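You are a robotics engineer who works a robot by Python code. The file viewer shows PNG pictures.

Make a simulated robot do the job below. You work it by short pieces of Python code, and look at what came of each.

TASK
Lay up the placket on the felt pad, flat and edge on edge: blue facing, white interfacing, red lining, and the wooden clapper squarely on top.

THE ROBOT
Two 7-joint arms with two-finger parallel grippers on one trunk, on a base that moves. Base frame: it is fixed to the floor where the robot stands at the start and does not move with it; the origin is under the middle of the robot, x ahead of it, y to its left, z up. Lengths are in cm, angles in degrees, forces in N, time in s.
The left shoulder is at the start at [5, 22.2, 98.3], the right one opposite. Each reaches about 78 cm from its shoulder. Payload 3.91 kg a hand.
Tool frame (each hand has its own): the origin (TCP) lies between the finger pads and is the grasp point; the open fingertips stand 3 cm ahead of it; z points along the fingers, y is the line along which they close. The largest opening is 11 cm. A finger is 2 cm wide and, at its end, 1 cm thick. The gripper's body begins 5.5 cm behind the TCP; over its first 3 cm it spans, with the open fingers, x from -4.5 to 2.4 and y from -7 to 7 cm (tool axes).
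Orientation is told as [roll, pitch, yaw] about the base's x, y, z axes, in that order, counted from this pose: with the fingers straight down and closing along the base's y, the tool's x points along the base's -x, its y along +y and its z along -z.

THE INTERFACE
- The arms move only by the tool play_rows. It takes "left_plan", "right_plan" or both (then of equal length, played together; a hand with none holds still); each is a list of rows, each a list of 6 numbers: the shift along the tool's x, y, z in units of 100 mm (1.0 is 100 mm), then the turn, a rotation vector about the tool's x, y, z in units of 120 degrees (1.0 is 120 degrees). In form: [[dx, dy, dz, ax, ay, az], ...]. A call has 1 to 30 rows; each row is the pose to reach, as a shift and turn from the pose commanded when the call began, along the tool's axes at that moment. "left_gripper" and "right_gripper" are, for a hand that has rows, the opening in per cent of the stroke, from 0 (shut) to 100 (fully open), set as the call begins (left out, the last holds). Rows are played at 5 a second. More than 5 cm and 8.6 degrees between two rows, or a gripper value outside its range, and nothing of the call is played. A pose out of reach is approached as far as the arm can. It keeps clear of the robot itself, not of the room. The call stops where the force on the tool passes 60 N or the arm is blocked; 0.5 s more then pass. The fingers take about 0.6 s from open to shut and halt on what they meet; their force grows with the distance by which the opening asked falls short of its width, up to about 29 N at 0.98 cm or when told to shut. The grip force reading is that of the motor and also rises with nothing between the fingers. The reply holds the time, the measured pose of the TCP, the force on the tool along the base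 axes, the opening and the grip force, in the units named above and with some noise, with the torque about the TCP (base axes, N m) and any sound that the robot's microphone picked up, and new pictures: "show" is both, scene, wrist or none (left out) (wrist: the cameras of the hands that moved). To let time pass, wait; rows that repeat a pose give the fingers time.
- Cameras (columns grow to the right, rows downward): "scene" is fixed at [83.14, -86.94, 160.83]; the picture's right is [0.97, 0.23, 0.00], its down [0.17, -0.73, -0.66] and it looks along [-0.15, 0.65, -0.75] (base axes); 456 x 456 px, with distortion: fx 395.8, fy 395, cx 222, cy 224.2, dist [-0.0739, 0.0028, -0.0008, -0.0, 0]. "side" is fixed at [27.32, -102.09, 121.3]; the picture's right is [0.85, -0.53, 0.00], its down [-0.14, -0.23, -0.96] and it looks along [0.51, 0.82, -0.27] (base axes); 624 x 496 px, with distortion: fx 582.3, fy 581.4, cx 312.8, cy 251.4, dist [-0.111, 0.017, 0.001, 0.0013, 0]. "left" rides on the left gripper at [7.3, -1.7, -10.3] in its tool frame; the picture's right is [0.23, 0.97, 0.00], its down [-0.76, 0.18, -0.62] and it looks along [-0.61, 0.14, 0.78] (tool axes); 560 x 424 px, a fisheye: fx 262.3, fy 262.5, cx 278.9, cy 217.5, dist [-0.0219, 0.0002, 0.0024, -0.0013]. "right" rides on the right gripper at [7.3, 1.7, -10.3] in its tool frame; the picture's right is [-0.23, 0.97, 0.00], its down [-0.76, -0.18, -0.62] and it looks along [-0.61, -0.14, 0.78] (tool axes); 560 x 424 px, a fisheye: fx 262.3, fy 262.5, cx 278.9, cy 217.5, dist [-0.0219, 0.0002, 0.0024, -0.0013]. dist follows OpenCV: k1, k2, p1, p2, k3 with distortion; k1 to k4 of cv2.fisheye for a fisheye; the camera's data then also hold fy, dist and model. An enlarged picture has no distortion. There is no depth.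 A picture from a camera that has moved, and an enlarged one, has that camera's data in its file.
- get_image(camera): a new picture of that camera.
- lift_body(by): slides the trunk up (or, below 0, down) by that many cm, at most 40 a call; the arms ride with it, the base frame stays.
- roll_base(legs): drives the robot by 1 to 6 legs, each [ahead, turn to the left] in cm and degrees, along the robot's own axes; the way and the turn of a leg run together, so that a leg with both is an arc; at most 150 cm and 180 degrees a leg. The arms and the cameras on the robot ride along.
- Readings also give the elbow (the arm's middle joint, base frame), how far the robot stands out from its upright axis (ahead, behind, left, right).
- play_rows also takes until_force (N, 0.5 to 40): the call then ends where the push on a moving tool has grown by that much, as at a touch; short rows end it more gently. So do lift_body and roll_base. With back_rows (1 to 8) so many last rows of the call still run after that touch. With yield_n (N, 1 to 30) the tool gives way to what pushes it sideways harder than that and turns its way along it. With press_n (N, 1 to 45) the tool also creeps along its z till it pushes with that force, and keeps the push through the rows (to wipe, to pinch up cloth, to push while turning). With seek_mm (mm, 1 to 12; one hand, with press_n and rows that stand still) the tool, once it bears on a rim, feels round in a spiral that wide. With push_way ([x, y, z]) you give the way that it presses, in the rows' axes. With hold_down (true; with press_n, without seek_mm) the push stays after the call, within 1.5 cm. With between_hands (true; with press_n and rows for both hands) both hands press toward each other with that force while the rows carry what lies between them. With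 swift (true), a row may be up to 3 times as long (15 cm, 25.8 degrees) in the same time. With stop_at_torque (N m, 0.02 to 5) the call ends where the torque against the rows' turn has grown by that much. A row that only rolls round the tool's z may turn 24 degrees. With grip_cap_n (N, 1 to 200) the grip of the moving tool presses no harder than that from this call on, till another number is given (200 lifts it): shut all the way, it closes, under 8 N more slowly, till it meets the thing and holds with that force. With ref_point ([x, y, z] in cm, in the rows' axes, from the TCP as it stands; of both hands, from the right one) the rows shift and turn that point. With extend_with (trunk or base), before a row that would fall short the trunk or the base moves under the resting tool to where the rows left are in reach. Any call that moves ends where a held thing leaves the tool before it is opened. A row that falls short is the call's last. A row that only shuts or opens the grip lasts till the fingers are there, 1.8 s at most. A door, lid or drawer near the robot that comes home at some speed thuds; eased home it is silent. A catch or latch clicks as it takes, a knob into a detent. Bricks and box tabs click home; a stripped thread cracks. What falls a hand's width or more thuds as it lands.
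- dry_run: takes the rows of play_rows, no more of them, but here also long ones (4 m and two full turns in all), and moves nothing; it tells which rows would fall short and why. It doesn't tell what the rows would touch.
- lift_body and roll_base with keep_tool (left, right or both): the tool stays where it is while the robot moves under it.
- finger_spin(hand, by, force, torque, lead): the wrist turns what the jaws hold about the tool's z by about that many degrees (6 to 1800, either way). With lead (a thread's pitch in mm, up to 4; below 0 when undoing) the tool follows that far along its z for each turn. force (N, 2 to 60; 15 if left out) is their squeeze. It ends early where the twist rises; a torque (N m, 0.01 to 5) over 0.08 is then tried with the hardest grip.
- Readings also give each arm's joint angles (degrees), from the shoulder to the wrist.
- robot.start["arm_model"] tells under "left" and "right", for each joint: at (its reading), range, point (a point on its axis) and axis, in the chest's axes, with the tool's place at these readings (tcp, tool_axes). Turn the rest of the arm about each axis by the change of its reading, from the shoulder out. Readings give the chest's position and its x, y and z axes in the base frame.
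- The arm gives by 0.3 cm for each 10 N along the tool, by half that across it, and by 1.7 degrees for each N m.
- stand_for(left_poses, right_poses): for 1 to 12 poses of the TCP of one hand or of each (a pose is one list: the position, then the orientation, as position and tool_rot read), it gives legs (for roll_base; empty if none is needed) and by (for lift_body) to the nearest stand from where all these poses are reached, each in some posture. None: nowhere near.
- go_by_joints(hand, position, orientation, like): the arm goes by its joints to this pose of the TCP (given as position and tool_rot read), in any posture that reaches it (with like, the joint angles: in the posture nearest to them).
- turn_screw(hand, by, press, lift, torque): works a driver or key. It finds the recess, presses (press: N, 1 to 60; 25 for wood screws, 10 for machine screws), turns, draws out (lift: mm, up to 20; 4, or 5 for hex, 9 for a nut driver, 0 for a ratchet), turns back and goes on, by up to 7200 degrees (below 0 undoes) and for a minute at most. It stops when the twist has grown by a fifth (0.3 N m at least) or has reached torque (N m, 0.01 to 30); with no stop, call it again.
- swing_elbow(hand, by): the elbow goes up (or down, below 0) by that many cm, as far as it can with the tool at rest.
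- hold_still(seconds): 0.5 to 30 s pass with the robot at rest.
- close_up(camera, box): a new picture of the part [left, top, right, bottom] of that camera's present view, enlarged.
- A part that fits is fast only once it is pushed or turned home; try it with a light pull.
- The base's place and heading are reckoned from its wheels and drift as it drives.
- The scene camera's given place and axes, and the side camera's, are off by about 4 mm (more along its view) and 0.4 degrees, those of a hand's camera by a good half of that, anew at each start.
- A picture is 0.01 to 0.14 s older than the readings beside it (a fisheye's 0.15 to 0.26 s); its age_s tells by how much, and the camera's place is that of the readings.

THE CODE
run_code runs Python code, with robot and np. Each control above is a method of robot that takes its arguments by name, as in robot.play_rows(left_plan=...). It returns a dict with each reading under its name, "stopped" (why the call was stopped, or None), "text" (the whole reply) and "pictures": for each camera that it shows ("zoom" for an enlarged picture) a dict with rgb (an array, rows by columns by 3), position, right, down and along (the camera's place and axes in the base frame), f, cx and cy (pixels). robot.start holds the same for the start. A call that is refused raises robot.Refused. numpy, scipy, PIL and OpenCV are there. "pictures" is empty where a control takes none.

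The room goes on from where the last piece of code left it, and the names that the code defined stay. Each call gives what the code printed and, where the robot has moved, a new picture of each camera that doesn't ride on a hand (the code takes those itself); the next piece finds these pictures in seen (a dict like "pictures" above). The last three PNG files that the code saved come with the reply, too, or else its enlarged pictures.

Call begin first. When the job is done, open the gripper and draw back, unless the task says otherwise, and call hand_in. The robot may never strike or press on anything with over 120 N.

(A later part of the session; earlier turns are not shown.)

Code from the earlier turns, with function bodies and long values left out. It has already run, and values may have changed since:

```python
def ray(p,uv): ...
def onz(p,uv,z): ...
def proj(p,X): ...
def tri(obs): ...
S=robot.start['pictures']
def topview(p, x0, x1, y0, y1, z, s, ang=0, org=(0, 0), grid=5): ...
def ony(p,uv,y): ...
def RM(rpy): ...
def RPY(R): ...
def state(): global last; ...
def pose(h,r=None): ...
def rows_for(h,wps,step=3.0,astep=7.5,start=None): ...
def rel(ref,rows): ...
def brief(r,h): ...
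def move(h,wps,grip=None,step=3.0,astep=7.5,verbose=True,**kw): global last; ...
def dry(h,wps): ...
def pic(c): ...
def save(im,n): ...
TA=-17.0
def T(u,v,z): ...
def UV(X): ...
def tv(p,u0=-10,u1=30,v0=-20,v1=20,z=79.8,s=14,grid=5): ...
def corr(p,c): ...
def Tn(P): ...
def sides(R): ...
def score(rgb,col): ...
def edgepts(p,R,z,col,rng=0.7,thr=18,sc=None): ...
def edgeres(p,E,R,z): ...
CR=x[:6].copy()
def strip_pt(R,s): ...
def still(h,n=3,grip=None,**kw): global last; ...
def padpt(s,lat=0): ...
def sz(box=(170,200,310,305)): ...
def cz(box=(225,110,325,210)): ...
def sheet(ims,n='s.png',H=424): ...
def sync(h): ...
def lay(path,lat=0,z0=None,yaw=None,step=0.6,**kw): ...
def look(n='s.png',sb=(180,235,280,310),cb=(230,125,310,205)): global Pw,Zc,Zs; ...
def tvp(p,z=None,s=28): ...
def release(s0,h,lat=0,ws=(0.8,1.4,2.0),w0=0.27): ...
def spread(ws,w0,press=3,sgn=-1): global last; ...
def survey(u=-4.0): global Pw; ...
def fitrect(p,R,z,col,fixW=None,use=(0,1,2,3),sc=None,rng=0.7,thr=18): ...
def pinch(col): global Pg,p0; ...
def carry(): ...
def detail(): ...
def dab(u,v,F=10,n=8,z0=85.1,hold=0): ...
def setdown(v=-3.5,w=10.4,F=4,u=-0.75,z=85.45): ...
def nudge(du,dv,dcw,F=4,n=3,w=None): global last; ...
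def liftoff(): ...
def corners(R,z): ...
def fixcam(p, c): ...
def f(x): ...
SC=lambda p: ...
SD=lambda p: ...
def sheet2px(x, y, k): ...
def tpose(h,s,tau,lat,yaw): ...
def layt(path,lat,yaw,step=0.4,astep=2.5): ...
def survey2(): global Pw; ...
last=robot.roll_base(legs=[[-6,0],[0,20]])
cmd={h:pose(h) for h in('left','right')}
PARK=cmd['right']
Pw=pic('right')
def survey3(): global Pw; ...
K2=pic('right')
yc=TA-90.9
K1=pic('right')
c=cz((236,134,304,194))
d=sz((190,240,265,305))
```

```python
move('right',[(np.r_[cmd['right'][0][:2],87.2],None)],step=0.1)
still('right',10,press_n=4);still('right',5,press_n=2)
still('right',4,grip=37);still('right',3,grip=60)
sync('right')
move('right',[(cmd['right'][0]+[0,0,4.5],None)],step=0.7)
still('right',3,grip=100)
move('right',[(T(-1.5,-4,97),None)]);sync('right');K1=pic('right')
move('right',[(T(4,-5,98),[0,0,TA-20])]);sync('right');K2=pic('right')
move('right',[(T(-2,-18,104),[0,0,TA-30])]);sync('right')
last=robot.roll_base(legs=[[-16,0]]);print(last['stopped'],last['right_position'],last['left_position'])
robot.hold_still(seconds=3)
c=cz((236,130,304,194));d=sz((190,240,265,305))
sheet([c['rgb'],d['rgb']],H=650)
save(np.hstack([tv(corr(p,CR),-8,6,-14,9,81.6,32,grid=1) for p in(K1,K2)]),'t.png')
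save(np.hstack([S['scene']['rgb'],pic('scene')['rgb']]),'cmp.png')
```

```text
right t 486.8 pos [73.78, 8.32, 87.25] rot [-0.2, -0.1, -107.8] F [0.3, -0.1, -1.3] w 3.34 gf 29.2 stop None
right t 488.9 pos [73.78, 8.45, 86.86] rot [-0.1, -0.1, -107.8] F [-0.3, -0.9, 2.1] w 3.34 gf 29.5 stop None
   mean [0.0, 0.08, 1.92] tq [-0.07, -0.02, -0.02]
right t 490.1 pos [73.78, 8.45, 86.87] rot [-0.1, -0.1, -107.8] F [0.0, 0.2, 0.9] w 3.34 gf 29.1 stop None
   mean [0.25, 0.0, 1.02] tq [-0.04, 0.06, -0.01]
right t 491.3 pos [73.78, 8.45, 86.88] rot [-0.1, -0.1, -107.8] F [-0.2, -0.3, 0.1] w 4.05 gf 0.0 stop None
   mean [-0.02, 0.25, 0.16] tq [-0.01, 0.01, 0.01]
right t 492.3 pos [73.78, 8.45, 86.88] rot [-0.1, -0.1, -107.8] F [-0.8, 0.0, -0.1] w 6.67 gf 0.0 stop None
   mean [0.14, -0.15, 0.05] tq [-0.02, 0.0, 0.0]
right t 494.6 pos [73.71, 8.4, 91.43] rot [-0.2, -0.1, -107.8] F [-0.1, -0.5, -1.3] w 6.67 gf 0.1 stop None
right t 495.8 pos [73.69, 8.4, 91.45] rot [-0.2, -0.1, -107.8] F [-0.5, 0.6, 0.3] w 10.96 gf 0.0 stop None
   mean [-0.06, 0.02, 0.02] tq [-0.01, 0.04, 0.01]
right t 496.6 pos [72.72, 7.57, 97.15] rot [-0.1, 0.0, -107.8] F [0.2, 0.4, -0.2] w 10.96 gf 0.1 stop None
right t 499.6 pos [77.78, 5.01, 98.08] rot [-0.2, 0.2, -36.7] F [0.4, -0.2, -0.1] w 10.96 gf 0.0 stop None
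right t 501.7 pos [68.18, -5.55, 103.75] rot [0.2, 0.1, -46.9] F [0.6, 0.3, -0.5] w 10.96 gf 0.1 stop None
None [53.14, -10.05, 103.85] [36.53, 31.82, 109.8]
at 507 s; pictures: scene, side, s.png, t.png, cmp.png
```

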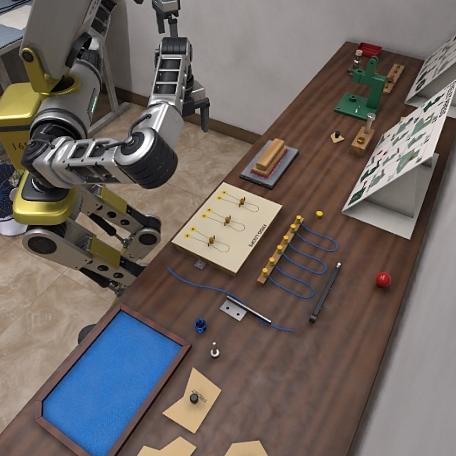

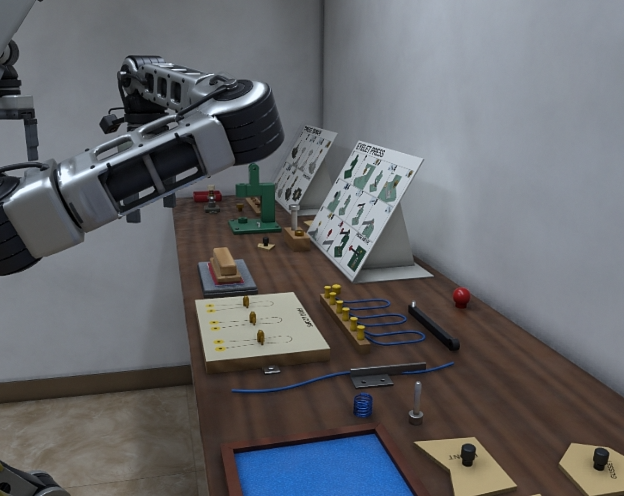

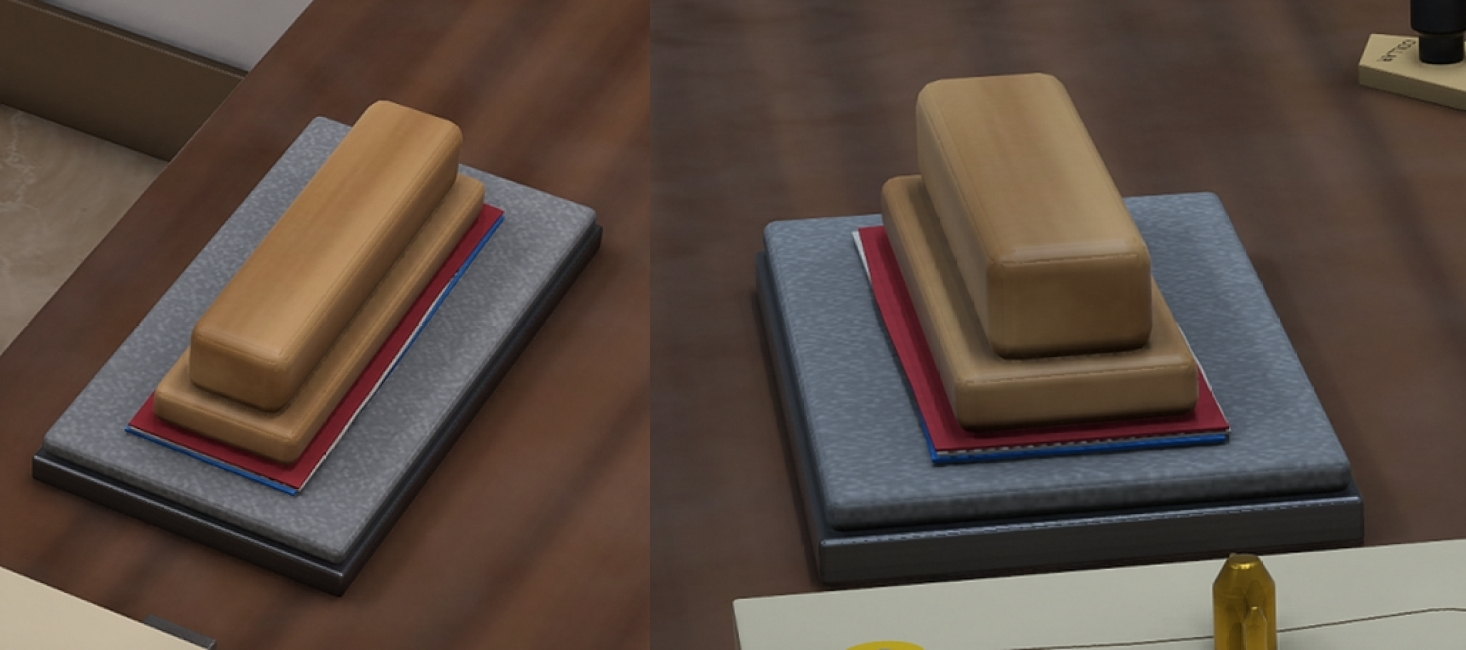

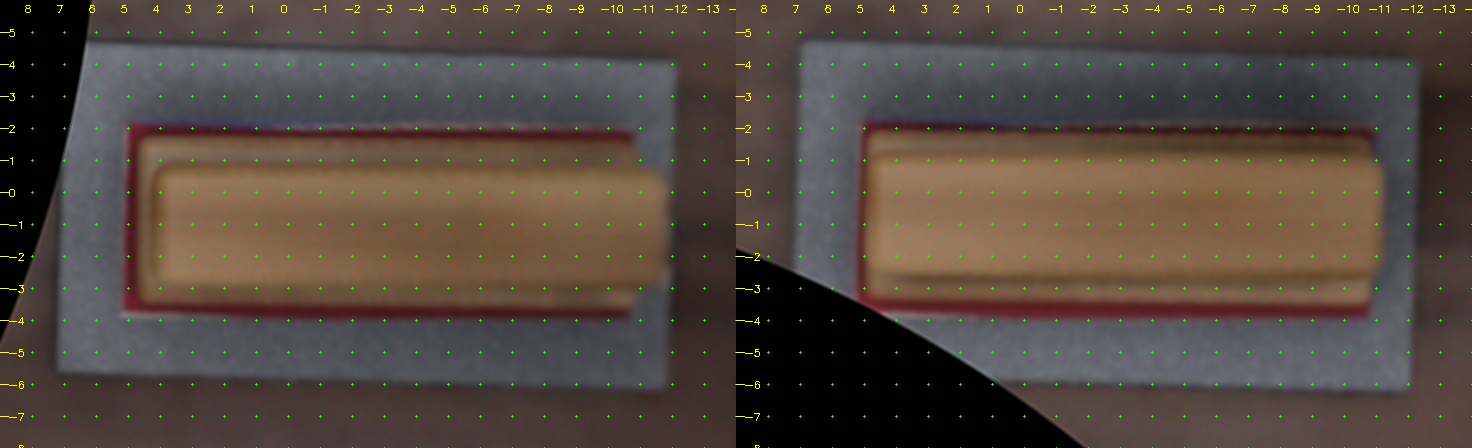

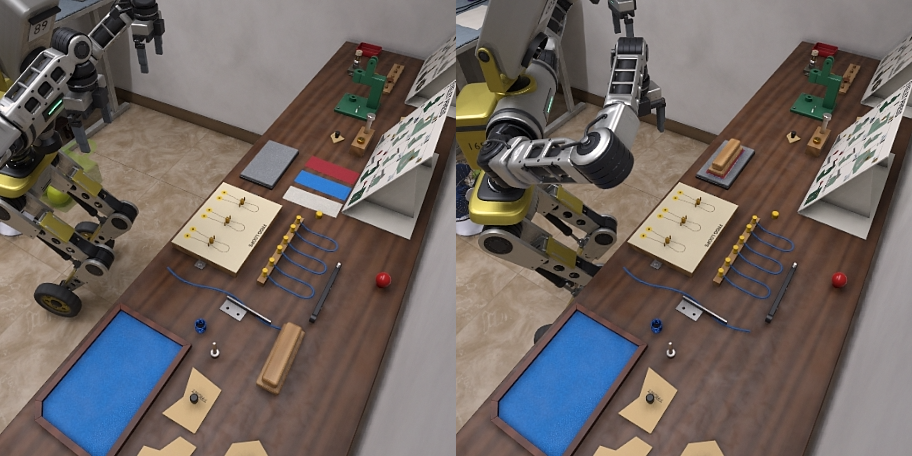

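Request:
hand_in()

```text
Handed in.
```

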